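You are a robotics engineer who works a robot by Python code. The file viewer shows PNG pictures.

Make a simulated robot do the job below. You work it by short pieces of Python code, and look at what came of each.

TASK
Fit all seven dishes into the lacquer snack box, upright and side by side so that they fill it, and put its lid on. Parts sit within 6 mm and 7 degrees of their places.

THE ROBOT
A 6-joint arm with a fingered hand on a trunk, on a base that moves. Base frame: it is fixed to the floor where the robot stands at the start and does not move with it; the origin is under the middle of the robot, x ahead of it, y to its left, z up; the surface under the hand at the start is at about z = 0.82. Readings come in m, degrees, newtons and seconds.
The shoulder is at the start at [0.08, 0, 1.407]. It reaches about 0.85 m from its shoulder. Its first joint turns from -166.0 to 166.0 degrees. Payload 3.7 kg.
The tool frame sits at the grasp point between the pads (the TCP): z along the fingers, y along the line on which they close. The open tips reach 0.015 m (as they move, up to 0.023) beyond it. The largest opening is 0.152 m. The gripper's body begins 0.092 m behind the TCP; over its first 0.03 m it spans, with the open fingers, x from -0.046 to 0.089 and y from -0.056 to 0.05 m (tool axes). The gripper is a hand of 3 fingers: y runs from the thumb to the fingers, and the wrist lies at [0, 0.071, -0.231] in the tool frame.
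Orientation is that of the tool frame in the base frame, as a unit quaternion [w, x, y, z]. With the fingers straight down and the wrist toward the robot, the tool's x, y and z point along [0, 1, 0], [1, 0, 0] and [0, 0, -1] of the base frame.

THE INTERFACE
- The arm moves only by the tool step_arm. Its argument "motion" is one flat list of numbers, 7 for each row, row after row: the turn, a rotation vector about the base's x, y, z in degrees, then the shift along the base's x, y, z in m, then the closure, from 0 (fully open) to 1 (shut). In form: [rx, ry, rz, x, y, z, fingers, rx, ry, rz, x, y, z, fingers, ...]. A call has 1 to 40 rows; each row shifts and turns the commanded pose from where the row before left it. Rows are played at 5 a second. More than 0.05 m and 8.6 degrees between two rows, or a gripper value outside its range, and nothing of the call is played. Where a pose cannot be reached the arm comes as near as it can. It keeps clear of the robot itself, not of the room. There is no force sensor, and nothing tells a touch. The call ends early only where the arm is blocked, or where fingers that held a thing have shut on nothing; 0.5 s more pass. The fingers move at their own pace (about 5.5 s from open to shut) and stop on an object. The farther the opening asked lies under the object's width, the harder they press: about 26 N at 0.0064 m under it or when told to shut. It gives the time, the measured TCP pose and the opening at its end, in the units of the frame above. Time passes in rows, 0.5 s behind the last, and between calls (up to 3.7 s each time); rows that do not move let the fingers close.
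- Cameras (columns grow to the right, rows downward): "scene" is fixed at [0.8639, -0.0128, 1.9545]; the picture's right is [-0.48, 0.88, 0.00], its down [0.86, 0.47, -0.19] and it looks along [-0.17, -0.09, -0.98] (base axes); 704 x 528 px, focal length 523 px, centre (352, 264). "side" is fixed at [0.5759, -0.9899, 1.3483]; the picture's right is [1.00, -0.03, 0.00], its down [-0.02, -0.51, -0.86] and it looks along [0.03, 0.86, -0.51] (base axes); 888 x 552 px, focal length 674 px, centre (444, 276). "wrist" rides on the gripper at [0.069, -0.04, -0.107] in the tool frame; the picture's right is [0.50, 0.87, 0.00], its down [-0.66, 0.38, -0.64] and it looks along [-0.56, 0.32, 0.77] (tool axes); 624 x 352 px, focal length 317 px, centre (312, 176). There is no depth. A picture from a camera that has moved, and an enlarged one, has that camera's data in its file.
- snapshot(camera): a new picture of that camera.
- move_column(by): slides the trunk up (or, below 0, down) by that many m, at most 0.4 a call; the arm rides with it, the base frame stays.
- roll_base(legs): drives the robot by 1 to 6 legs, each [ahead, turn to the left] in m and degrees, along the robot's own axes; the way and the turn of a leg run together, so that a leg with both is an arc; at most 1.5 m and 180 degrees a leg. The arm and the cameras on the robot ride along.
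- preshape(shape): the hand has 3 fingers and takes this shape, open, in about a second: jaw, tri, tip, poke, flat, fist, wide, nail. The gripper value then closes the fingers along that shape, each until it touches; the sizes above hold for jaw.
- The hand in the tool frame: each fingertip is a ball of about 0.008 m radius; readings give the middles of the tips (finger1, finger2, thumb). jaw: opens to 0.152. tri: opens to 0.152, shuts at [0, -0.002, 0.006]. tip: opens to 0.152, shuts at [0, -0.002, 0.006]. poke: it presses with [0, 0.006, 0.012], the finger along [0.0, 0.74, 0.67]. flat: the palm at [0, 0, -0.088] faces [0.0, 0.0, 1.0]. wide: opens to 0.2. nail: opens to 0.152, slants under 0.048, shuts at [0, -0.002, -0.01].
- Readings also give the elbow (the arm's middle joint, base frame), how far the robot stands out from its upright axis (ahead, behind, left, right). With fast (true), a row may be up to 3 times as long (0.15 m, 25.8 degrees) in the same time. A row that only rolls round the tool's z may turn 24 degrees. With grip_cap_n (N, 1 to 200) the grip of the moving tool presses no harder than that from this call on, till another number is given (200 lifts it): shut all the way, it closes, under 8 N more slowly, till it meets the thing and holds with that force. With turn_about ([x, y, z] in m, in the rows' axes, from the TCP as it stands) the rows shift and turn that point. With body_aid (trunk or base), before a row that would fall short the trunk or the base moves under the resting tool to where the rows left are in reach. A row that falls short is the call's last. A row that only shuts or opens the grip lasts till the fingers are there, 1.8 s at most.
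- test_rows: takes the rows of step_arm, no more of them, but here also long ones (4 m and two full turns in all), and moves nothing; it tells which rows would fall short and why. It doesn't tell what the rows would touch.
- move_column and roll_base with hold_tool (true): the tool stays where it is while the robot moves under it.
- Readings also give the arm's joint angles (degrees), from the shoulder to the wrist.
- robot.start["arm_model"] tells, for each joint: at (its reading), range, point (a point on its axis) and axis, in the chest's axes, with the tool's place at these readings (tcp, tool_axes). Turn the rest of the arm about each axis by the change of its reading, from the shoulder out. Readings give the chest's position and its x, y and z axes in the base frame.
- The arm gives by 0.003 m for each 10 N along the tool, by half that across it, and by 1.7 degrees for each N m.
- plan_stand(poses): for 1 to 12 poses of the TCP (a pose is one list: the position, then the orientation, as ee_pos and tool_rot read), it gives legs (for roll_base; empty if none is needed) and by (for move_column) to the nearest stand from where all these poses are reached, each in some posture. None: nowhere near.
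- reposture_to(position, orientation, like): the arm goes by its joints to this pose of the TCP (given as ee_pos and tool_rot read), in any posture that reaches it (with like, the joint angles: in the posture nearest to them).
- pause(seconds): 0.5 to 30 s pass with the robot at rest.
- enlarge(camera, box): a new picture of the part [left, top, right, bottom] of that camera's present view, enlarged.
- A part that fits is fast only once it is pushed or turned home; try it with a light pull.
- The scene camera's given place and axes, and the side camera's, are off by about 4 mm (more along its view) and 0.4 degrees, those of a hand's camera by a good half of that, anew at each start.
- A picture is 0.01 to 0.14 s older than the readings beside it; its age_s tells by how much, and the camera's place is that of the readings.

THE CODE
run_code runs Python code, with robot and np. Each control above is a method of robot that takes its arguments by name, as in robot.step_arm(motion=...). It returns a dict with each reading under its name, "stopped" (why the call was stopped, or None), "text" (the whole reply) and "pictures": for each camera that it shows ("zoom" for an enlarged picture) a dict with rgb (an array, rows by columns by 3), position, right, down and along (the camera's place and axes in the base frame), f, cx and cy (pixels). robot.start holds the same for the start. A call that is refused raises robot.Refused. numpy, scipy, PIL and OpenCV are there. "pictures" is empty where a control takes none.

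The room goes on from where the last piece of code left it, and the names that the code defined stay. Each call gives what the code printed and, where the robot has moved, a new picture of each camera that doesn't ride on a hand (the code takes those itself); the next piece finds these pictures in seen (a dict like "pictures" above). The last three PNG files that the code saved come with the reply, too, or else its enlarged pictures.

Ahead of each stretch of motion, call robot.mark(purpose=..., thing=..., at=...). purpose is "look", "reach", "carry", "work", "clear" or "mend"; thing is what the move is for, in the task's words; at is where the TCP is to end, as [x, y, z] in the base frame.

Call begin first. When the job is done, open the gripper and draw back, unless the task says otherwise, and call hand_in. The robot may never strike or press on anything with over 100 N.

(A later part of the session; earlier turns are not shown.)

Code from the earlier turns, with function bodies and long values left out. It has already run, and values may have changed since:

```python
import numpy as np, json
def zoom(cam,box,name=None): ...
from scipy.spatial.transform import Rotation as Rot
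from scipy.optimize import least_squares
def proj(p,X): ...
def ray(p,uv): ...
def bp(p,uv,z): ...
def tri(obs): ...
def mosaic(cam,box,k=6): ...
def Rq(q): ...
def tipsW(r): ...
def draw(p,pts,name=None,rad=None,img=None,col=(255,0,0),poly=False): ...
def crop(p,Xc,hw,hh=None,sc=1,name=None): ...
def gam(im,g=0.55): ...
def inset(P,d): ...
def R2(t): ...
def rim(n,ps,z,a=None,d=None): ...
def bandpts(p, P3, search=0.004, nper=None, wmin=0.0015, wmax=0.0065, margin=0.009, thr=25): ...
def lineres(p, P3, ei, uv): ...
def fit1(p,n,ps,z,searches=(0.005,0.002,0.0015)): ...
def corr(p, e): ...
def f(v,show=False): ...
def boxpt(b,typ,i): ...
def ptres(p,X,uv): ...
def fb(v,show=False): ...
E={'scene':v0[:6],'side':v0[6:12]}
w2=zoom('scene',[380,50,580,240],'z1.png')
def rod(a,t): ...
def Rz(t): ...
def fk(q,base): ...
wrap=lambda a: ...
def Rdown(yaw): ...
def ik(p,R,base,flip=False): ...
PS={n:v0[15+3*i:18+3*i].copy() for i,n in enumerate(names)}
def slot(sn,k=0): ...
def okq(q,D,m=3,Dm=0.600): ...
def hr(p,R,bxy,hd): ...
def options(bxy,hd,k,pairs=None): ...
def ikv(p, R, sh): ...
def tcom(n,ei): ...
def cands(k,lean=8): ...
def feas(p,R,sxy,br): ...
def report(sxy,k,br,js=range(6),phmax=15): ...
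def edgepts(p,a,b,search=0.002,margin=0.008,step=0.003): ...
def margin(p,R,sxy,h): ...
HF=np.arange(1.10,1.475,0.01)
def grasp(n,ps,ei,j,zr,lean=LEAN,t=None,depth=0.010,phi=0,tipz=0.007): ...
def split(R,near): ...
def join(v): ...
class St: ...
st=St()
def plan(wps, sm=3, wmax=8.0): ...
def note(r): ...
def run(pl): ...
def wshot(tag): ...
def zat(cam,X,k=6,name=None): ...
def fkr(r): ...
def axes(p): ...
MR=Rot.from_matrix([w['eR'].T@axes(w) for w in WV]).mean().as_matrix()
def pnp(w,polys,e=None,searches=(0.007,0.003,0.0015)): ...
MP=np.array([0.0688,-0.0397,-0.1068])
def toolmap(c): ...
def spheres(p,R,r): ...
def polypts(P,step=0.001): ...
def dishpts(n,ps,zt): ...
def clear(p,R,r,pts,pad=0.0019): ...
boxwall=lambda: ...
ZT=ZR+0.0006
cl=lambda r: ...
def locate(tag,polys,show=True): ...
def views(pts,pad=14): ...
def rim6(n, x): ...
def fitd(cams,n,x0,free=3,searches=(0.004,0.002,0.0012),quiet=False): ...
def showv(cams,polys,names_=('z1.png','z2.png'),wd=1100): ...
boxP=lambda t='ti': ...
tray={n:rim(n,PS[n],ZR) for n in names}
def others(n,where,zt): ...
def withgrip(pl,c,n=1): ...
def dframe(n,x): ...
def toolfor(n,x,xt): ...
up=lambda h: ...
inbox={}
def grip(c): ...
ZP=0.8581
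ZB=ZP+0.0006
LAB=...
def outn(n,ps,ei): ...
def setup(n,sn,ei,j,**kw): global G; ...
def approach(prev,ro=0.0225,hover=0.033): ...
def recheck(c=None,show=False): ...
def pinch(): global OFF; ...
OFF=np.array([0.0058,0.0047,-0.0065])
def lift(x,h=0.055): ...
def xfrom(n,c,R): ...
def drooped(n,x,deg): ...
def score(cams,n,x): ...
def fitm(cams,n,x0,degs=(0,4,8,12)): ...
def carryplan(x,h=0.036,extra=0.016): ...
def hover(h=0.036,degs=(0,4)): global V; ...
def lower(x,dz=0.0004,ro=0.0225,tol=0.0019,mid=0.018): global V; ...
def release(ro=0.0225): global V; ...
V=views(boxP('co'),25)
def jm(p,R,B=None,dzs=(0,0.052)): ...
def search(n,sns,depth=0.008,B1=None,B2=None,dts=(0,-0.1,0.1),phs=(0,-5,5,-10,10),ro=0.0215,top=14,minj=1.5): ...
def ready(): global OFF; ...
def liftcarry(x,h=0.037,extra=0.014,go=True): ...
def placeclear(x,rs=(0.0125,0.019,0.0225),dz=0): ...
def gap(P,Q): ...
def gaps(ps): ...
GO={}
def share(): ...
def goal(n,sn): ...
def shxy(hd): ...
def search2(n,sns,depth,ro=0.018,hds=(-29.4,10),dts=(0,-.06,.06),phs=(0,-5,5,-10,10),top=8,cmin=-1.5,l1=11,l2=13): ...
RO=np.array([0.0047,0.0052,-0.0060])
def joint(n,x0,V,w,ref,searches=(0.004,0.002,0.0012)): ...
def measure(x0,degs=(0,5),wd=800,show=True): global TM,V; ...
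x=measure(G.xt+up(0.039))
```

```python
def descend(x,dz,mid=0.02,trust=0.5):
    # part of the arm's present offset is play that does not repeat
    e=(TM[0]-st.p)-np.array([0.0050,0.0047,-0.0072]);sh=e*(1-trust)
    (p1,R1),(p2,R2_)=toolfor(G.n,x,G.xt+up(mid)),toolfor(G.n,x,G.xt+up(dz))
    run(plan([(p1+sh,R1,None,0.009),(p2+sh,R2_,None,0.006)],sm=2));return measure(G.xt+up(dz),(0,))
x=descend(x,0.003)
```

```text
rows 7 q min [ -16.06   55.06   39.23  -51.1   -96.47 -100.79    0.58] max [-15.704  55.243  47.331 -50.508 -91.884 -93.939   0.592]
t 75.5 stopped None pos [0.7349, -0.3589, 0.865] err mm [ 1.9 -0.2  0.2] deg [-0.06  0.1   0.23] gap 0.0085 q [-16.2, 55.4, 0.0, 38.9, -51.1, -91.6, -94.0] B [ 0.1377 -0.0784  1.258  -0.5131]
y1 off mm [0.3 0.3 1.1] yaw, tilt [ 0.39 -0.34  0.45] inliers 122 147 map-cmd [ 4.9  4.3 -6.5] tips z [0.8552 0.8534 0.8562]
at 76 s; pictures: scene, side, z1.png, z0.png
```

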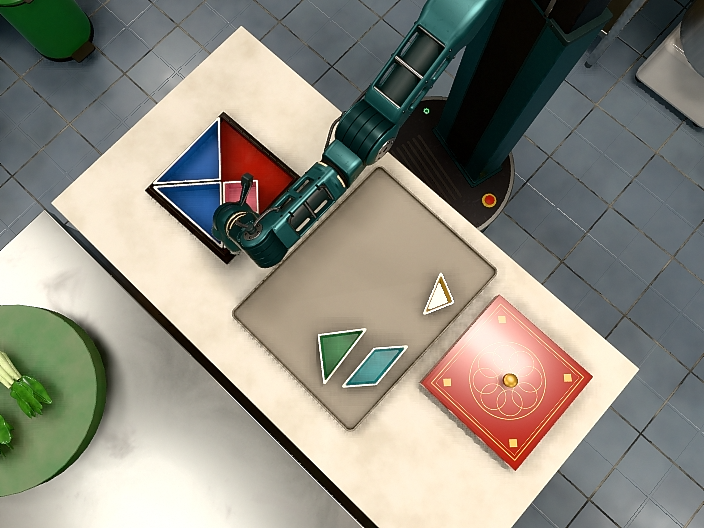

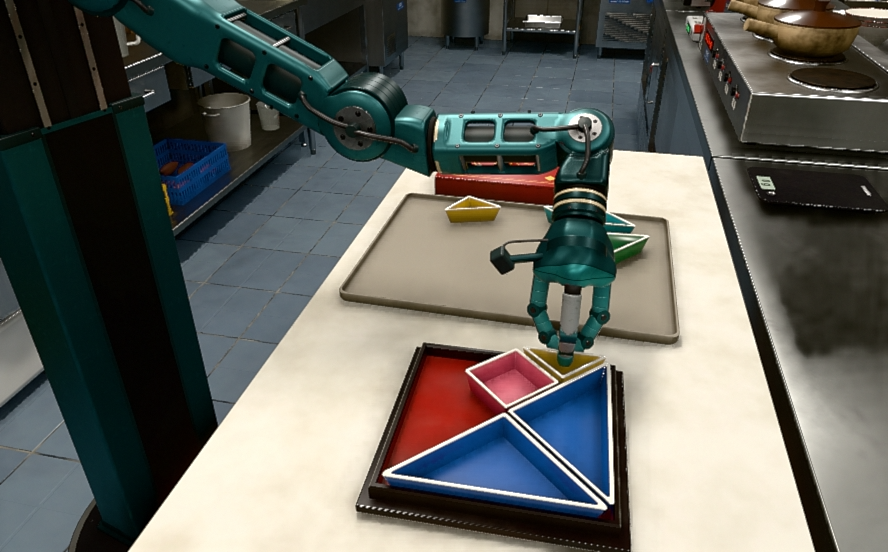

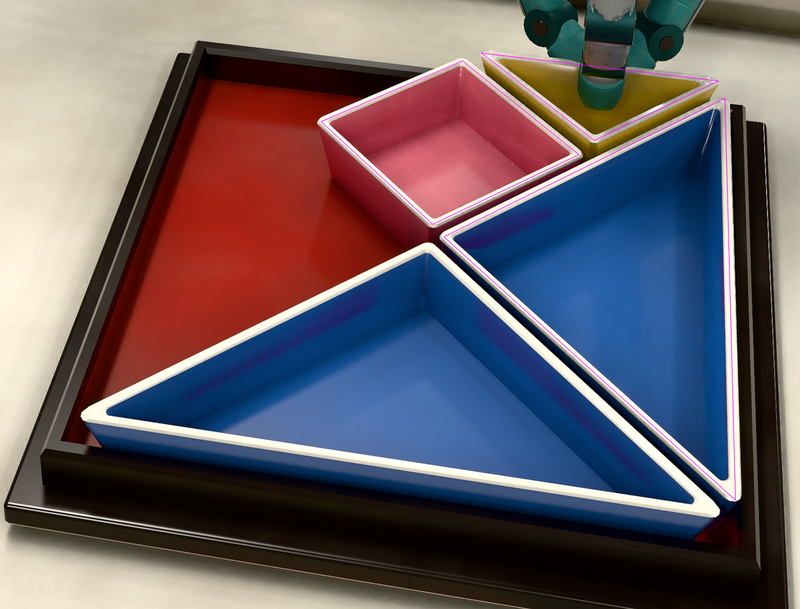

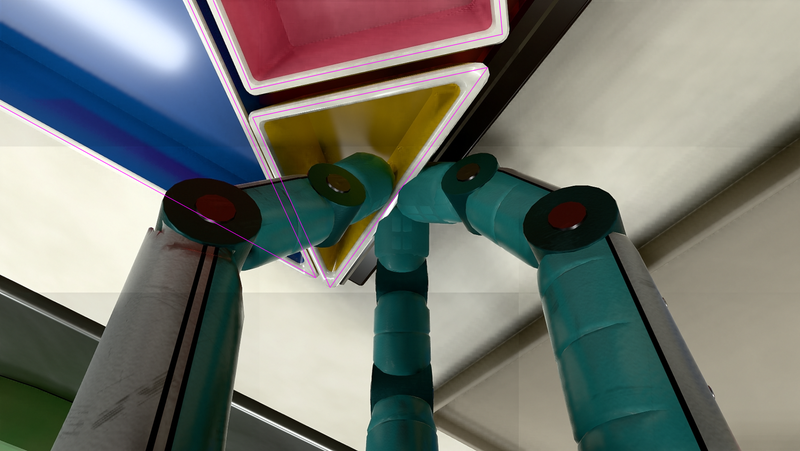

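```python
def easeopen(ro=0.020,zs=(0.0002,0.001,0.001)):
    robot.mark(purpose='clear',thing=LAB[G.n],at=(st.p-st.R[:,2]*0.032).tolist());c=cl(ro)
    r=robot.step_arm(motion=[float(a) for z in zs for a in (0,0,0,0,0,z,c)]);st.p=st.p+[0,0,sum(zs)];st.c=c;note(r)
    x=measure(G.xt,(0,));PS[G.n]=x[:3];inbox[G.n]=rim(G.n,x[:3],ZP);return x
x=easeopen()
share();setup('y2','Sb',0,4,depth=0.007,lean=12)
for h in (1.258,1.28,1.30,1.32):
    B=np.r_[st.B[:2],h,st.B[3]];print(h,jm(G.p,G.R,B),jm(G.pp,G.Rp,B),jm(*grasp('y2',G.xt[:3],0,4,ZB,lean=15,depth=.007,phi=5),B),
      jm(*grasp('pa',PS['pa'],3,5,ZT,lean=11,depth=.004,phi=-10,t=.66),B),jm(*grasp('pa',GO['P'],3,5,ZB,lean=14,depth=.004,phi=-10,t=.66),B))
```

```text
t 77.4 stopped None pos [0.7354, -0.3593, 0.8657] err mm [ 2.4 -0.6 -1.3] deg [-0.18 -0.01  0.24] gap 0.0237 q [-16.1, 55.5, 0.0, 39.1, -51.2, -91.7, -94.2] B [ 0.1374 -0.0782  1.258  -0.5131]
y1 off mm [-0.4 -1.1 -0.1] yaw, tilt [-1.81  0.25 -0.02] inliers 145 158 map-cmd [ 4.4  3.9 -6.8] tips z [0.8519 0.8526 0.8574]
{'B1': [-0.9, -2.1], 'B2': [-0.0, 0.4], 'sq': [-0.6, 1.9], 'y1': [0.7, 1.0], 'y2': [-0.7, 0.4], 'pa': [-1.4, -0.1], 'gr': [-1.8, 1.8]}
{'B1-wall': 1.1, 'B1-B2': 3.9, 'B1-sq': 4.8, 'B1-y2': 3.4, 'B1-pa': 3.5, 'B2-wall': 2.7, 'B2-sq': 3.3, 'B2-y1': 0.2, 'B2-y2': 2.7, 'sq-wall': 2.5, 'sq-y1': 1.1, 'sq-y2': 2.7, 'sq-gr': 2.2, 'y1-wall': 0.8, 'y2-pa': 2.5, 'y2-gr': 4.9, 'pa-wall': 1.8, 'pa-gr': 3.5, 'gr-wall': 1.4}
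0.0125 own [-0.  -1.4 -0. ] tray [124.6 113.4  83.8] box [26.5 17.7 28.3] wall [31.7 59.  35.7]
0.019 own [3.2 5.1 3.2] tray [130.4 114.6  82. ] box [24.7 14.1 26.6] wall [28.6 65.5 32.5]
0.0225 own [5.  6.3 5. ] tray [133.5 115.4  80.8] box [23.8 12.1 25.7] wall [27.  69.  30.8]
[ -51.6   25.9   98.6  -18.4  -93.6 -135. ] 0.45
[ -51.6   30.2  103.3  -18.8 -102.1 -137.9] 0.434
[   4.7   35.2   83.8  -37.8 -110.2  -93.7] 0.499
[   4.7   39.    88.3  -40.1 -116.7  -99.4] 0.485
1.258 12.519453089392144 -1.9736513454382276 0.02678124801731485 22.918147282934175 4.6438132780532015
1.28 16.213752110835316 0.7728055416944244 2.696886578008474 19.316421566068275 7.794990606238642
1.3 19.655901751309997 3.3990080930655466 5.244095219961494 15.715063584936683 10.747589939315219
1.32 23.171053871600407 6.146361467953724 7.901409232341393 11.814155118387182 13.772426999002263
at 77 s; pictures: scene, side, z1.png, z0.png
```

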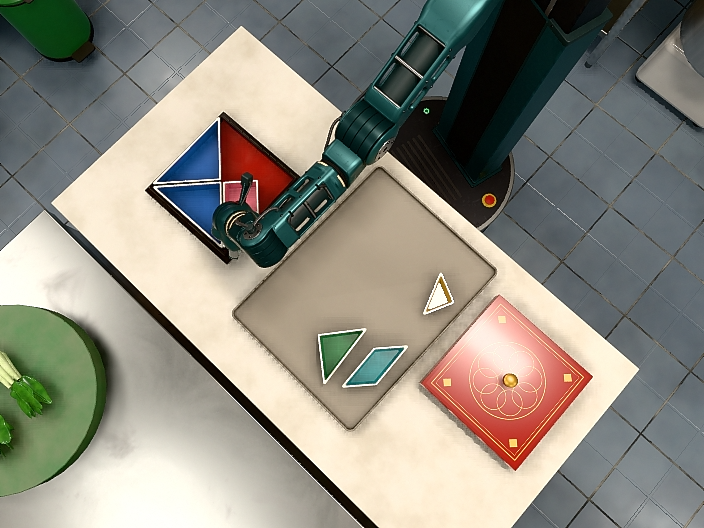

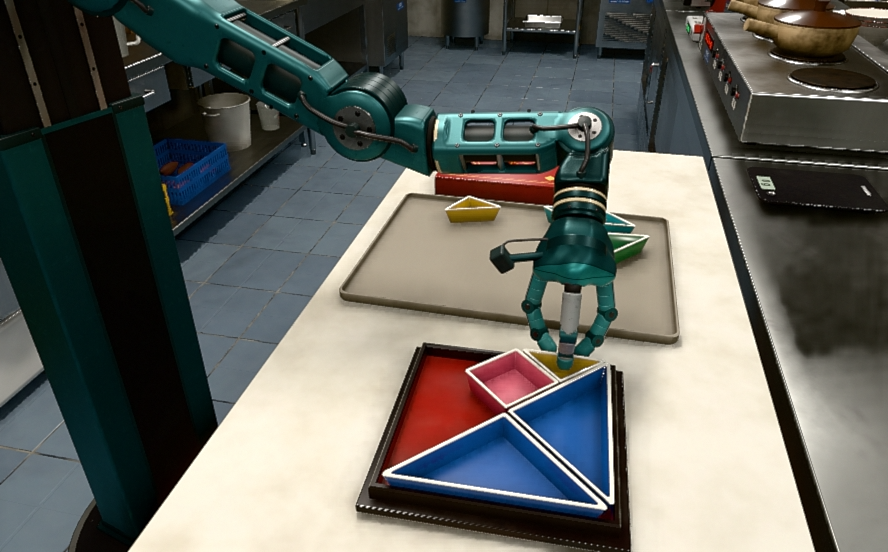

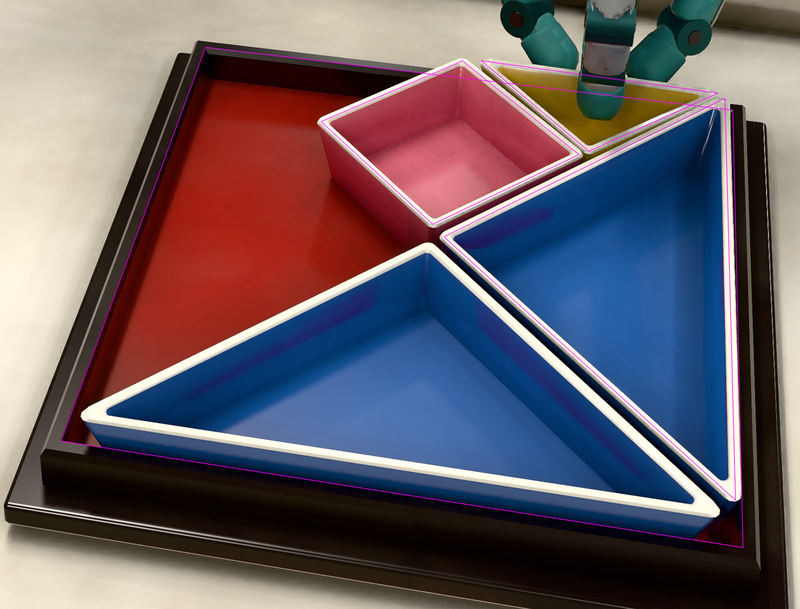

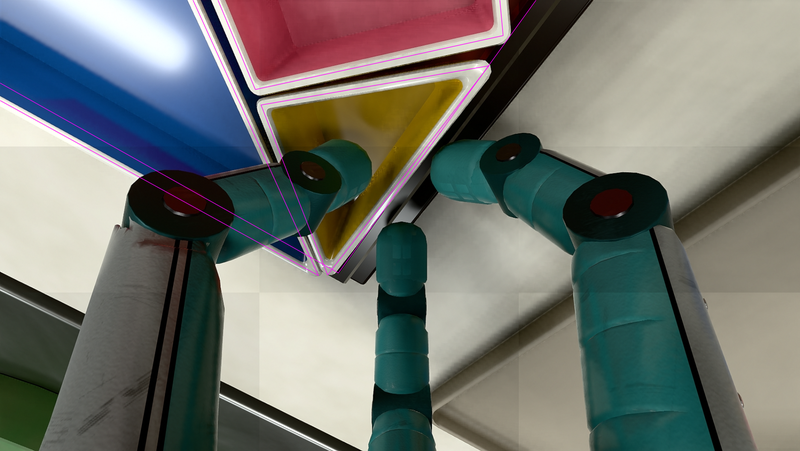

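```python
def column(by,hold=False):
    h0=st.B[2];r=robot.move_column(by=by,hold_tool=hold)
    if not hold: st.p=st.p+[0,0,r['chest position'][2]-h0]
    note(r);return r
def approach2(ro,hover=0.03,z=0.912):
    robot.mark(purpose='reach',thing=LAB[G.n],at=(G.p-OFF).tolist())
    a=st.p;b=G.p+G.bias*0.001-OFF-G.R[:,2]*hover;s0,s1=split(st.R,2),split(G.R,2)
    return run(plan([(np.r_[(a+(b-a)*.88)[:2],z],join(s0+(s1-s0)*.88),cl(ro),0.038),(b,G.R,None,0.03)]))
r=column(0.05)
OFF=np.array([0.0058,0.0047,-0.0073])
setup('y2','Sb',0,4,depth=0.007,lean=12)
r=approach2(0.020)
if ready(): OFF=np.array([0.0058,0.0047,-0.0075]);x=pinch()
```

```text
t 78.6 stopped None pos [0.7338, -0.3605, 0.9154] err mm [ 0.8 -1.8 -0.6] deg [-0.04  0.21  0.22] gap 0.0245 q [-16.1, 55.3, 0.0, 39.0, -51.1, -91.6, -94.1] B [ 0.1384 -0.0781  1.307  -0.5131]
0.0125 own [-0.  -1.4 -0. ] tray [124.6 113.4  83.8] box [26.5 17.7 28.3] wall [31.7 59.  35.7]
0.019 own [3.2 5.1 3.2] tray [130.4 114.6  82. ] box [24.7 14.1 26.6] wall [28.6 65.5 32.5]
0.0225 own [5.  6.3 5. ] tray [133.5 115.4  80.8] box [23.8 12.1 25.7] wall [27.  69.  30.8]
[ -51.8   22.7   92.8  -18.5  -85.1 -132. ] 0.47
[ -51.8   25.9   99.1  -18.5  -94.1 -135. ] 0.449
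[   4.7   32.4   78.2  -36.3 -103.5  -88.4] 0.515
[   4.7   35.1   84.5  -37.9 -110.7  -94.1] 0.496
rows 15 q min [ -50.85   24.09   43.21  -50.7  -101.76 -134.67    0.45] max [-16.473  53.647  98.559 -17.986 -90.435 -96.465   0.587]
t 82.2 stopped None pos [0.6558, 0.0507, 0.8831] err mm [ 3.3 -1.5 -0.1] deg [ 0.07 -0.05  0.25] gap 0.0244 q [-50.5, 24.3, 0.0, 96.7, -17.6, -89.9, -135.1] B [ 0.1383 -0.0779  1.307  -0.5131]
y2 [0.6578 0.0653 0.8481] deg [4.68 0.   0.  ] moved mm [0.1 0.  0. ] -0.02 inliers/edge [32 25  8] of 67
gr [ 0.8617 -0.029   0.8481] deg [170.7   0.    0. ] moved mm [-0. -0.  0.] 0.0 inliers/edge [84 56 56] of 196
pa [ 0.8711 -0.0002  0.8481] deg [-12.29   0.     0.  ] moved mm [ 0. -0.  0.] -0.0 inliers/edge [58 35 52 35] of 181
B1 [ 0.632  -0.5607  0.8581] deg [-12.86   0.     0.  ] moved mm [-0. -0.  0.] -0.0 inliers/edge [128  86  86] of 300
B2 [ 0.7654 -0.4757  0.8581] deg [77.37  0.    0.  ] moved mm [-0. -0.  0.] -0.0 inliers/edge [128  86  86] of 300
sq [ 0.7031 -0.3752  0.8581] deg [121.8   0.    0. ] moved mm [-0. -0.  0.] -0.0 inliers/edge [37 38 38 38] of 152
y1 [ 0.7371 -0.3559  0.8581] deg [165.13   0.     0.  ] moved mm [-0.1 -0.2  0. ] -0.15 inliers/edge [32 34 34] of 100
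prey2 shift mm [2.7 0.4 1.3] turn [-0.3  -0.01 -0.2 ] n 35 / 42 med 0.03
map-cmd mm [ 8.9  4.7 -6.5] map-read [ 5.6  6.2 -6.4] rot-cmd [-0.23 -0.06  0.05] tips [[0.018, 0.0101, 0.0057], [-0.018, 0.0097, 0.0059], [0.0001, -0.0203, 0.0069]]
score 64 24 offset change [3.1 0.  0.8]
at 82 s; pictures: scene, side, z0.png
```

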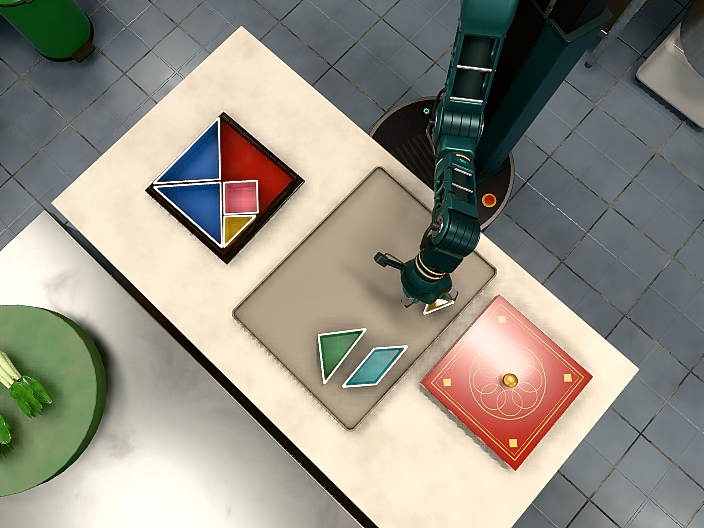

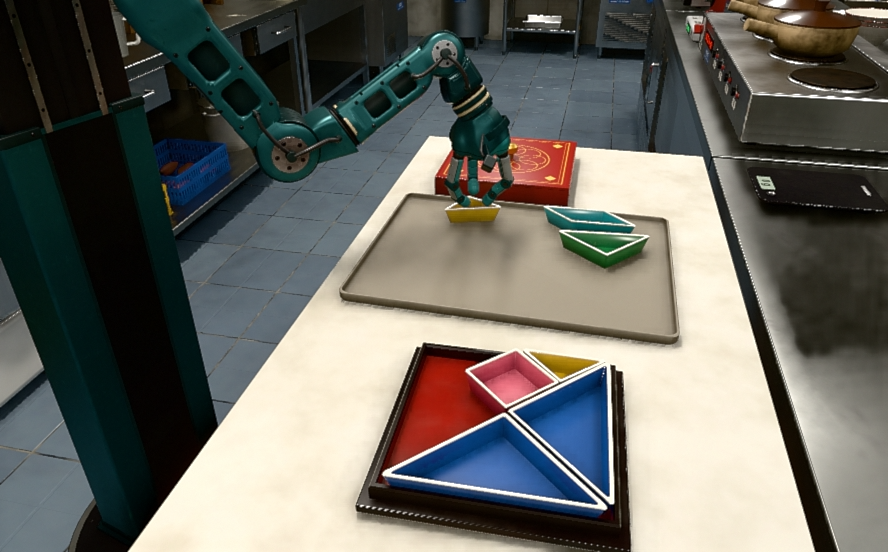

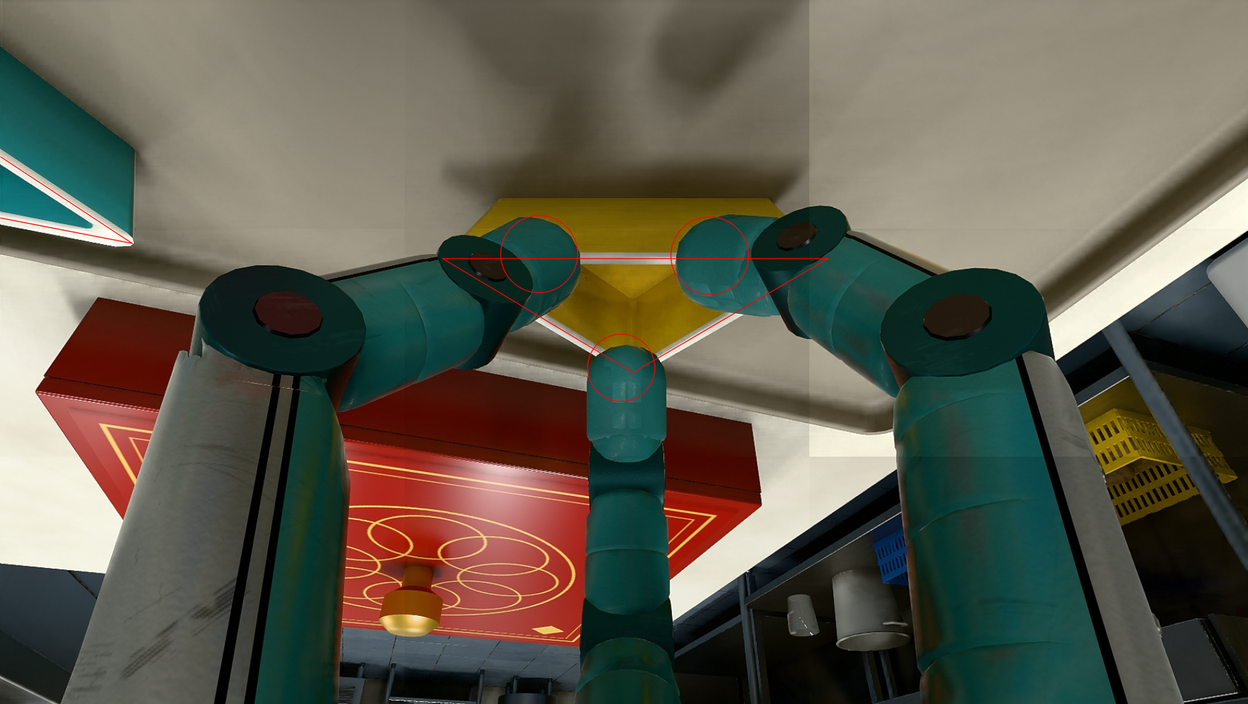

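```python
OFF=np.array([0.0078,0.0046,-0.0075]);x=pinch()
```

```text
rows 6 q min [ -51.9    22.39   93.35  -18.58  -90.   -134.48    0.46] max [ -50.914   23.93    96.956  -18.016  -85.383 -132.037    0.468]
t 85.2 stopped None pos [0.6524, 0.0592, 0.853] err mm [ 2.4 -0.4 -1. ] deg [ 0.07 -0.05  0.25] gap 0.0041 q [-51.8, 22.6, 0.0, 92.6, -18.4, -84.8, -132.2] B [ 0.1383 -0.0779  1.307  -0.5131]
y2 [0.6568 0.0684 0.8488] deg [ 2.36 -0.74 -0.95] moved mm [-0.9  3.   0.7] -2.32 inliers/edge [10 21  7] of 39
gy2 shift mm [ 0.2 -1.4  1.7] turn [-0.01 -0.01  0.01] n 20 / 26 med 0.021
map-cmd mm [ 8.   3.1 -5.8] map-read [ 5.6  3.5 -4.8] rot-cmd [ 0.06 -0.06  0.26] tips [[0.0046, 0.0031, 0.0051], [-0.012, 0.0066, 0.0071], [-0.0004, -0.0055, 0.0041]]
at 85 s; pictures: scene, side, z0.png, z1.png
```

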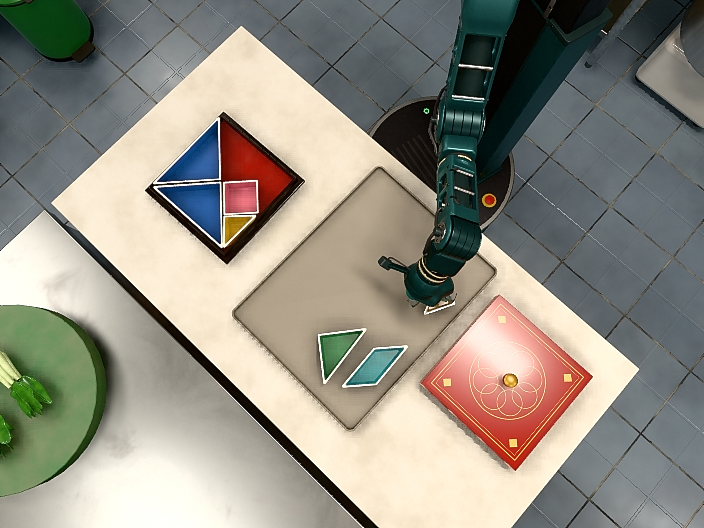

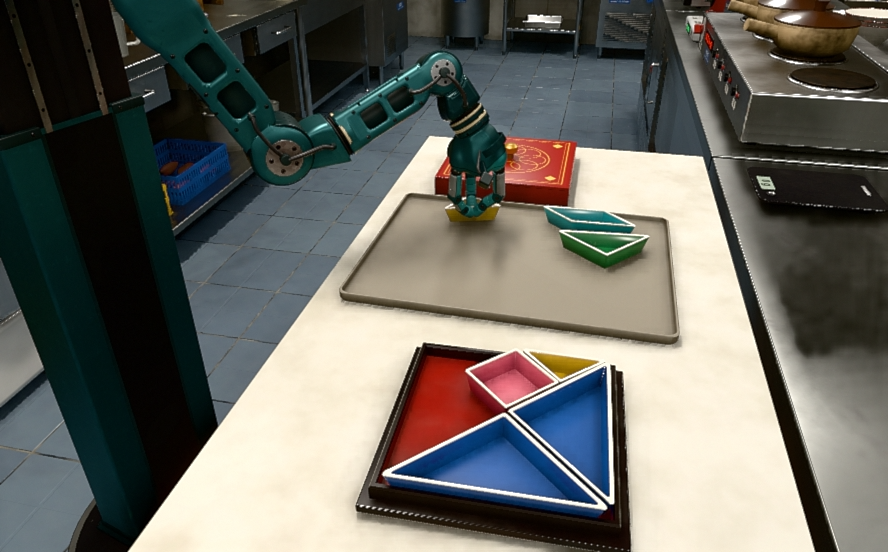

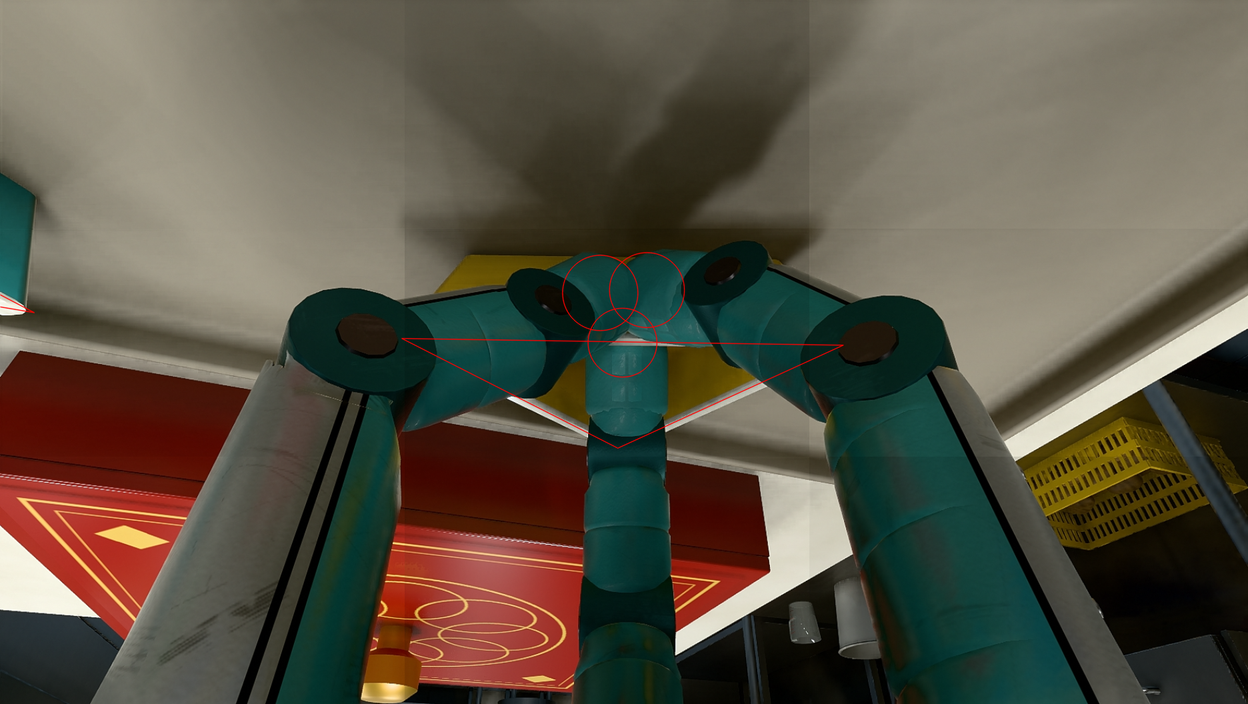

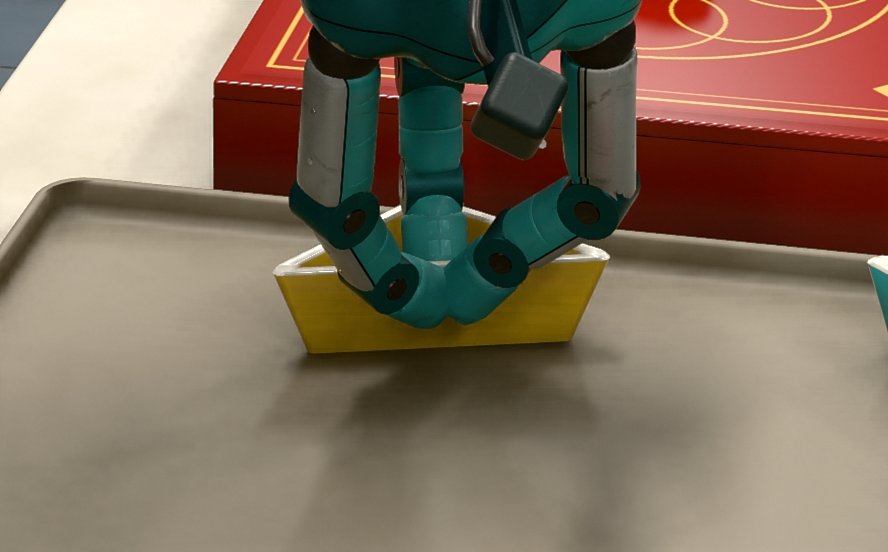

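```python
r=liftcarry(x);x=measure(G.xt+up(0.038))
placeclear(x,rs=(0.0125,0.020))
```

```text
rows 23 q min [ -51.9    18.54   85.    -37.25 -110.71 -133.89    0.39] max [  5.209  33.386 114.59  -18.524 -85.643 -95.38    0.495]
t 90.2 stopped None pos [0.5922, -0.4444, 0.9003] err mm [ 0.6 -1.4 -0.7] deg [-0.01  0.25  0.23] gap 0.0041 q [5.2, 33.4, 0.0, 84.4, -36.9, -107.7, -95.4] B [ 0.1382 -0.0782  1.307  -0.5131]
y2 off mm [-5.5 -0.2  0.7] yaw, tilt [0.04 0.34 1.89] inliers 266 313 map-cmd [ 3.6  4.1 -6.8] tips z [0.8887 0.8901 0.8897]
q (array([   5.15458027,   30.7035293 ,   80.62059325,  -34.85257166, -101.34021139,  -89.77147816]), np.float64(0.5077494118237866)) tips z [0.8457 0.8539 0.8457]
0.0125 own [-1.8  0.7 -2.6] box [25.3 14.8 26.5] wall [31.2 61.2 36.6]
0.02 own [2.2 4.6 0.8] box [23.6 10.6 24.2] wall [27.4 68.6 33.5]
at 90 s; pictures: scene, side, z1.png, z0.png
```

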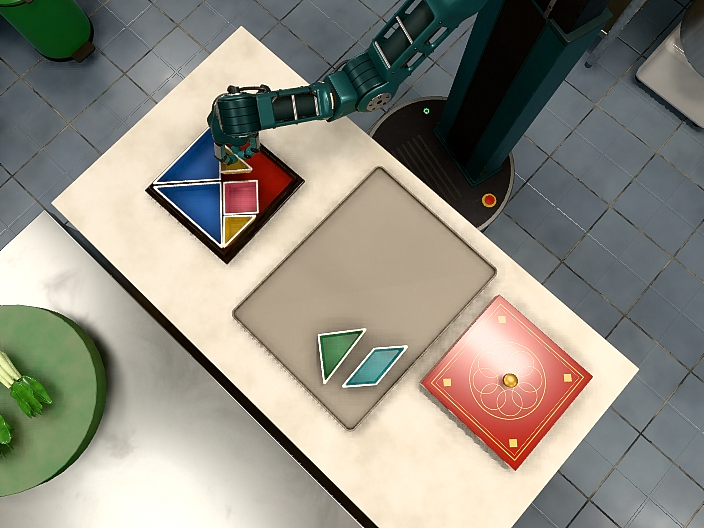

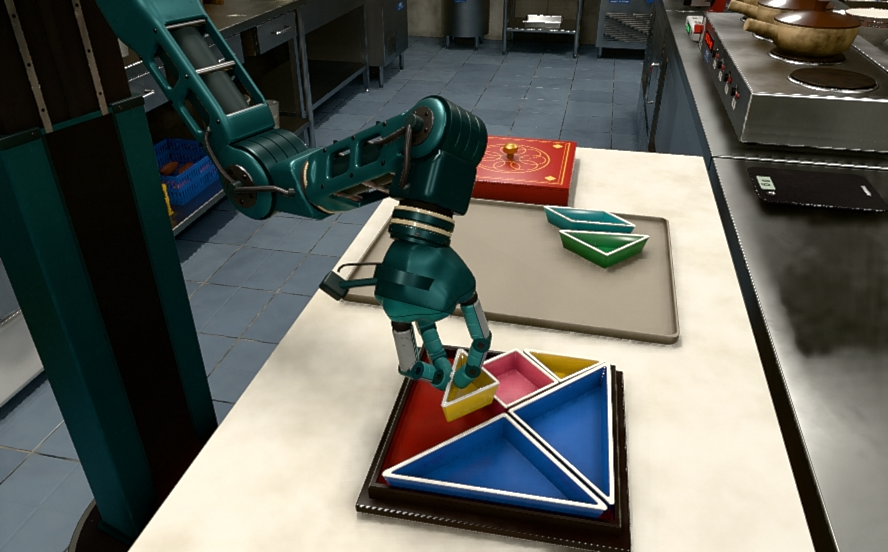

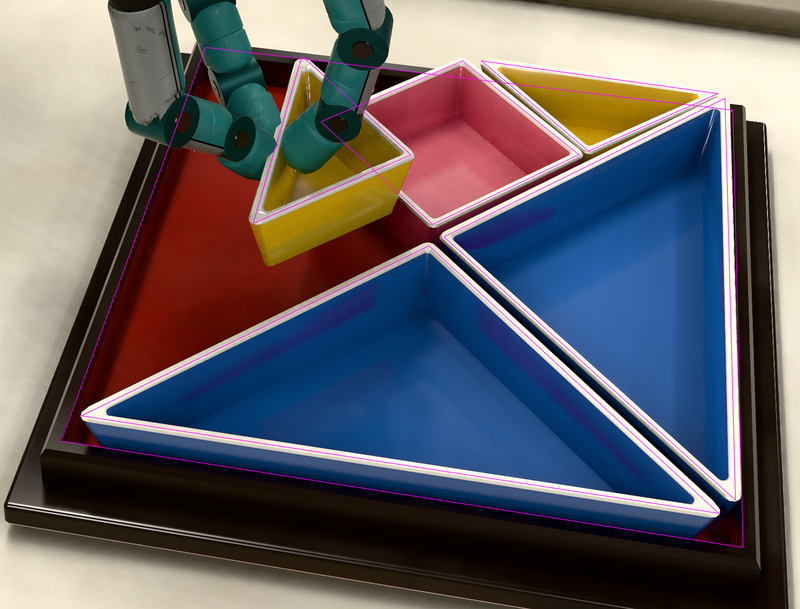

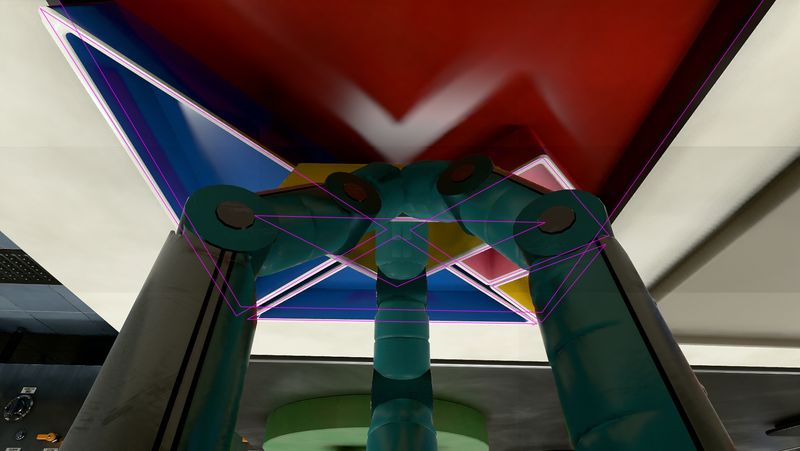

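```python
def letgo(ro=0.020):
    robot.mark(purpose='clear',thing=LAB[G.n],at=(st.p-st.R[:,2]*0.032).tolist());grip(cl(ro))
    x=measure(G.xt,(0,));PS[G.n]=x[:3];inbox[G.n]=rim(G.n,x[:3],ZP);return x
OFF=np.array([0.0045,0.0045,-0.0070])
x=descend(x,0.0,trust=0.7);d=dframe(G.n,x)[0]-dframe(G.n,G.xt)[0]
if np.abs(d).max()<0.0015: x=letgo();share()
```

```text
rows 8 q min [   5.17   30.66   80.7   -36.79 -107.78  -95.01    0.5 ] max [   5.203   33.064   84.878  -34.846 -101.344  -89.83     0.508]
t 92.0 stopped None pos [0.5985, -0.4443, 0.8618] err mm [ 1.7 -1.3  0. ] deg [-0.11 -0.03  0.29] gap 0.0041 q [5.0, 30.7, 0.0, 80.6, -34.9, -101.0, -89.9] B [ 0.1382 -0.0782  1.307  -0.5131]
y2 off mm [0.1 0.7 0.8] yaw, tilt [ 0.02  0.14 -0.25] inliers 261 313 map-cmd [ 3.5  5.2 -6.1] tips z [0.8502 0.8522 0.8512]
t 93.3 stopped None pos [0.5983, -0.4441, 0.8613] err mm [ 1.5 -1.1 -0.5] deg [-0.12 -0.04  0.4 ] gap 0.025 q [5.0, 30.6, 0.0, 80.5, -34.9, -101.0, -89.9] B [ 0.1382 -0.0781  1.307  -0.5131]
y2 off mm [-0.6  1.5  0.2] yaw, tilt [0.14 0.05 0.09] inliers 317 378 map-cmd [ 3.8  5.5 -6.9] tips z [0.8468 0.8541 0.8464]
{'B1': [-0.9, -2.1], 'B2': [-0.0, 0.4], 'sq': [-0.6, 1.9], 'y1': [0.7, 0.8], 'y2': [-1.6, 1.7], 'pa': [-1.8, -0.3], 'gr': [-2.0, 2.0]}
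{'B1-wall': 1.1, 'B1-B2': 3.9, 'B1-sq': 4.8, 'B1-y2': 4.8, 'B1-pa': 3.7, 'B2-wall': 2.7, 'B2-sq': 3.3, 'B2-y1': -0.0, 'B2-y2': 4.3, 'sq-wall': 2.6, 'sq-y1': 0.8, 'sq-y2': 2.3, 'sq-gr': 2.4, 'y1-wall': 0.9, 'y2-pa': 1.9, 'y2-gr': 3.5, 'pa-wall': 1.4, 'pa-gr': 3.5, 'gr-wall': 1.3}
at 93 s; pictures: scene, side, z1.png, z0.png
```

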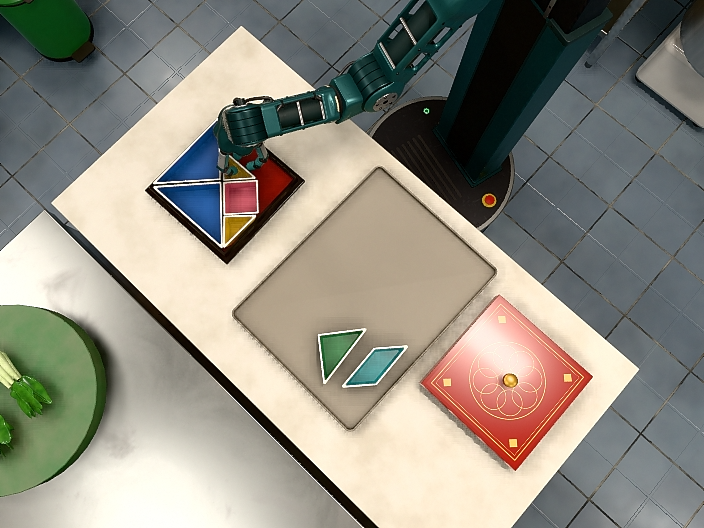

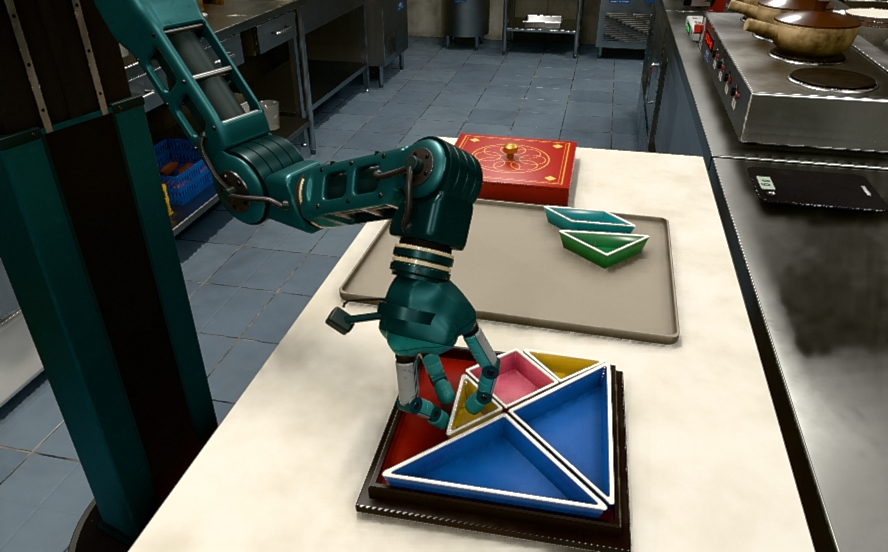

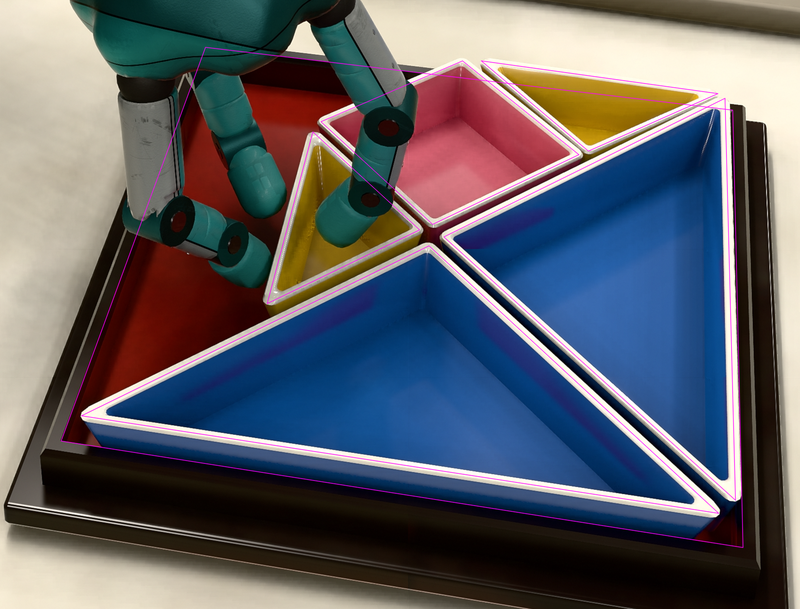

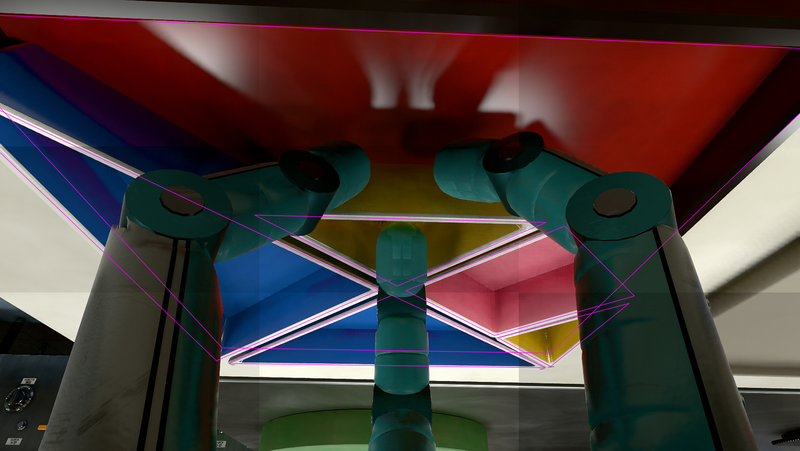

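```python
w2c=corr(w2,E['scene']);top=[(130,255),(146,185),(200,114),(275,74),(322,68),(520,165),(545,222),(553,275),(535,345),(490,410),(435,447),(360,468),(300,460),(150,345),(133,295)]
for z in (0.2,0.25,0.3):
    P=bp(w2c,top,z);rr=least_squares(lambda v:np.hypot((P[:,0]-v[0])/v[2],(P[:,1]-v[1])/v[3])-1,[0,0,.27,.27]);print(z,rr.x.round(3),abs(rr.fun).max().round(3))
print('skirt',bp(w2c,[(116,295),(122,265),(355,501),(400,490),(440,468)],0.05).round(3))
for hd in (-29.4,-10,0,10,20):
    sx=shxy(hd);print('== hd',hd)
    rg=lambda g:(lambda m:f"{HF[m>1.5][0]:.2f}-{HF[m>1.5][-1]:.2f} ({m.max():.1f})" if m.max()>1.5 else 'x')(margin(g[0]-OFF,g[1],sx,HF))
    for ph in (0,-5,-10): print(' gr',ph,rg(grasp('gr',PS['gr'],1,5,ZT,lean=12,depth=.005,phi=ph,t=.6)),[rg(grasp('gr',GO['M'],1,5,ZB,lean=l,depth=.005,phi=ph,t=.6)) for l in (12,16)])
    for ph in (-5,0,5): print(' pa',ph,rg(grasp('pa',PS['pa'],0,4,ZT,lean=12,depth=.005,phi=ph)),[rg(grasp('pa',GO['P'],0,4,ZB,lean=l,depth=.005,phi=ph)) for l in (12,16)])
    for yaw in (175,185,195,205): print(' lid',yaw,rg((np.array([.7457,.2837,.88]),Rdown(np.radians(yaw)))),rg((np.array([.658,-.4515,.895]),Rdown(np.radians(yaw-88.5)))))
```

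```text
0.2 [-0.016  0.011  0.274  0.269] 0.01
0.25 [0.009 0.01  0.266 0.261] 0.01
0.3 [0.034 0.01  0.258 0.253] 0.01
skirt [[ 0.102 -0.239  0.05 ]
 [ 0.059 -0.252  0.05 ]
 [ 0.21   0.181  0.05 ]
 [ 0.167  0.228  0.05 ]
 [ 0.113  0.262  0.05 ]]
== hd -29.4
 gr 0 1.10-1.38 (27.3) ['x', 'x']
 gr -5 1.10-1.37 (24.7) ['1.42-1.45 (5.2)', '1.42-1.44 (5.1)']
 gr -10 1.10-1.35 (22.3) ['1.41-1.47 (10.1)', '1.41-1.47 (9.4)']
 pa -5 x ['1.25-1.47 (29.4)', '1.24-1.47 (31.6)']
 pa 0 1.10-1.20 (7.1) ['1.24-1.47 (29.5)', '1.23-1.47 (33.6)']
 pa 5 1.10-1.27 (16.1) ['1.23-1.47 (30.4)', '1.22-1.47 (33.6)']
 lid 175 x 1.10-1.42 (27.6)
 lid 185 x 1.10-1.44 (31.3)
 lid 195 1.11-1.17 (2.6) 1.10-1.46 (31.7)
 lid 205 1.10-1.20 (4.5) 1.10-1.47 (24.8)
== hd -10
 gr 0 1.10-1.40 (25.4) ['1.41-1.41 (2.9)', '1.41-1.41 (2.4)']
 gr -5 1.10-1.39 (22.4) ['1.41-1.45 (6.9)', '1.41-1.44 (6.6)']
 gr -10 1.10-1.37 (19.6) ['1.40-1.47 (10.9)', '1.40-1.47 (9.9)']
 pa -5 1.10-1.17 (4.1) ['1.23-1.47 (28.7)', '1.22-1.47 (32.5)']
 pa 0 1.10-1.26 (13.8) ['1.22-1.47 (30.6)', '1.21-1.47 (32.9)']
 pa 5 1.10-1.30 (23.0) ['1.20-1.47 (30.9)', '1.20-1.47 (34.6)']
 lid 175 1.10-1.23 (7.2) 1.10-1.41 (27.6)
 lid 185 1.10-1.27 (11.1) 1.10-1.43 (31.1)
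 lid 195 1.10-1.29 (13.8) 1.10-1.45 (29.6)
 lid 205 1.10-1.30 (5.6) 1.10-1.46 (21.8)
== hd 0
 gr 0 1.10-1.40 (24.0) ['1.40-1.41 (2.6)', '1.40-1.40 (2.4)']
 gr -5 1.10-1.39 (20.9) ['1.40-1.44 (6.5)', '1.40-1.44 (6.4)']
 gr -10 1.10-1.37 (18.0) ['1.39-1.47 (11.5)', '1.39-1.47 (11.4)']
 pa -5 1.10-1.19 (5.6) ['1.21-1.47 (28.7)', '1.21-1.47 (31.4)']
 pa 0 1.10-1.27 (15.4) ['1.20-1.47 (29.6)', '1.20-1.47 (32.8)']
 pa 5 1.10-1.31 (24.7) ['1.19-1.47 (31.0)', '1.18-1.47 (34.1)']
 lid 175 1.10-1.27 (12.1) 1.10-1.40 (26.9)
 lid 185 1.10-1.30 (15.9) 1.10-1.42 (30.5)
 lid 195 1.10-1.31 (14.2) 1.10-1.43 (28.3)
 lid 205 1.14-1.32 (4.7) 1.10-1.44 (20.4)
== hd 10
 gr 0 1.10-1.40 (22.5) ['1.39-1.39 (2.8)', '1.39-1.39 (2.6)']
 gr -5 1.10-1.39 (19.2) ['1.39-1.43 (6.6)', '1.39-1.43 (6.5)']
 gr -10 1.10-1.37 (16.3) ['1.38-1.46 (11.4)', '1.38-1.46 (11.3)']
 pa -5 1.10-1.19 (5.8) ['1.20-1.47 (27.2)', '1.19-1.47 (30.7)']
 pa 0 1.10-1.27 (15.6) ['1.19-1.47 (29.2)', '1.18-1.47 (32.9)']
 pa 5 1.10-1.31 (25.0) ['1.17-1.47 (30.3)', '1.17-1.47 (33.3)']
 lid 175 1.10-1.30 (15.9) 1.10-1.38 (25.5)
 lid 185 1.10-1.32 (19.6) 1.10-1.40 (29.3)
 lid 195 1.10-1.33 (13.6) 1.10-1.42 (26.7)
 lid 205 1.24-1.34 (3.8) 1.10-1.43 (19.1)
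== hd 20
 gr 0 1.10-1.39 (20.8) ['1.37-1.38 (2.7)', '1.38-1.38 (2.5)']
 gr -5 1.10-1.38 (17.5) ['1.37-1.42 (7.0)', '1.37-1.42 (6.9)']
 gr -10 1.10-1.36 (15.1) ['1.37-1.45 (11.6)', '1.36-1.45 (11.3)']
 pa -5 1.10-1.18 (4.5) ['1.18-1.45 (26.0)', '1.17-1.46 (29.2)']
 pa 0 1.10-1.26 (14.5) ['1.17-1.46 (28.0)', '1.16-1.47 (31.3)']
 pa 5 1.10-1.31 (24.0) ['1.15-1.47 (30.0)', '1.15-1.47 (33.1)']
 lid 175 1.10-1.31 (18.5) 1.10-1.36 (23.3)
 lid 185 1.10-1.33 (20.2) 1.10-1.38 (27.3)
 lid 195 1.10-1.35 (13.1) 1.10-1.40 (25.1)
 lid 205 1.32-1.35 (2.5) 1.10-1.41 (17.8)
at 93 s; pictures: none, as the robot has not moved
```

```python
r=run(plan([(st.p-st.R[:,2]*0.028,st.R,None,0.013),(st.p-st.R[:,2]*0.028+[0.005,0,0.03],st.R,None,0.03)],sm=2))
ax0=np.array(r['chest axes']);c0=np.array(r['chest position'])
OFF=np.array([0.0060,0.0047,-0.0070])
setup('gr','M',1,5,depth=0.0062,lean=10,phi=-7,t=0.62)
robot.mark(purpose='reach',thing='green dish',at=(G.p-OFF).tolist())
r=robot.roll_base(legs=[[0,29.0]])
ax1=np.array(r['chest axes']);c1=np.array(r['chest position']);Dm=Rz(np.arctan2(ax1[0,1],ax1[0,0])-np.arctan2(ax0[0,1],ax0[0,0]))
st.p=c1+Dm@(st.p-c0);st.R=Dm@st.R;note(r);assert r['stopped'] is None
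r=approach2(0.020);ok=ready();print(ok)
```

```text
rows 5 q min [   5.2    30.69   81.43  -36.59 -109.99  -96.27    0.48] max [   5.431   33.626   88.367  -34.924 -101.936  -90.314    0.505]
t 94.7 stopped None pos [0.596, -0.4424, 0.9163] err mm [ 0.9 -0.6 -2.6] deg [-0.12 -0.04  0.4 ] gap 0.0245 q [5.0, 33.4, 0.0, 88.4, -36.6, -109.6, -96.3] B [ 0.1382 -0.0781  1.307  -0.5131]
0.0125 own [-2.1  0.7  0.7] tray [76.5 44.4 69.7] box [45.6 16.7 39.7] wall [-4.3  7.7  6.7]
0.019 own [4.4 3.9 3.9] tray [81.4 39.3 71. ] box [50.3 12.1 41.3] wall [-0.9 10.9  9.5]
0.0225 own [7.9 4.4 2.2] tray [84.  36.6 71.7] box [52.8  9.7 42.2] wall [ 1.7 12.7 11.1]
[ -32.2   47.1   46.6   -9.6  -54.1 -146.3] 0.582
[ -32.2   47.4   56.8   -8.6  -64.5 -148.2] 0.565
[ -10.4   32.6   76.7  -41.  -129.5  -53.5] 0.519
[ -10.4   35.2   83.3  -46.9 -136.1  -62.1] 0.5
t 96.8 stopped None pos [0.7155, -0.1742, 0.918] err mm [ 0.9 -1.5 -0.9] deg [-0.16 -0.07  0.36] gap 0.0245 q [5.1, 33.5, 0.0, 88.2, -36.6, -109.5, -96.3] B [ 0.1382 -0.0785  1.307   0.0017]
rows 13 q min [   1.84   33.74   58.99  -36.41 -109.22 -153.24    0.49] max [  5.322  44.089  88.086  -5.234 -62.846 -97.145   0.561]
t 99.7 stopped None pos [0.8249, -0.0808, 0.8829] err mm [ 0.9 -1.7 -2. ] deg [0.02 0.09 0.47] gap 0.0245 q [1.9, 44.3, 0.0, 58.1, -4.8, -62.2, -153.8] B [ 0.1381 -0.0781  1.307   0.    ]
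gr [ 0.8617 -0.029   0.8481] deg [170.69   0.     0.  ] moved mm [0. 0. 0.] -0.0 inliers/edge [63 21 51] of 138
pa [ 0.8711 -0.0001  0.8481] deg [-12.28   0.     0.  ] moved mm [0. 0. 0.] 0.01 inliers/edge [40 26 39 31] of 138
B1 [ 0.632  -0.5607  0.8581] deg [-12.86   0.     0.  ] moved mm [ 0. -0.  0.] -0.0 inliers/edge [128  86  86] of 300
B2 [ 0.7654 -0.4757  0.8581] deg [77.37  0.    0.  ] moved mm [ 0. -0.  0.] 0.0 inliers/edge [128  86  86] of 300
sq [ 0.7031 -0.3751  0.8581] deg [121.85   0.     0.  ] moved mm [0.1 0.1 0. ] 0.05 inliers/edge [38 38 38 38] of 152
y1 [ 0.737  -0.3558  0.8581] deg [165.12   0.     0.  ] moved mm [-0.  0.  0.] -0.01 inliers/edge [36 34 34] of 104
y2 [ 0.6031 -0.4371  0.8581] deg [257.21   0.     0.  ] moved mm [-0.1  0.2  0. ] -0.03 inliers/edge [54 34 34] of 122
pregr shift mm [ 0.1 -0.1 -1.5] turn [ 0.1  -0.13 -0.35] n 120 / 133 med 0.04
map-cmd mm [ 6.9  4.8 -8.3] map-read [ 6.1  6.6 -6.3] rot-cmd [ 0.13 -0.04  0.12] tips [[0.0177, 0.0099, 0.0057], [-0.0174, 0.0098, 0.0058], [-0.0004, -0.0205, 0.0063]]
score 134 66 offset change [ 0.9  0.1 -1.3]
True
at 100 s; pictures: scene, side, z0.png
```

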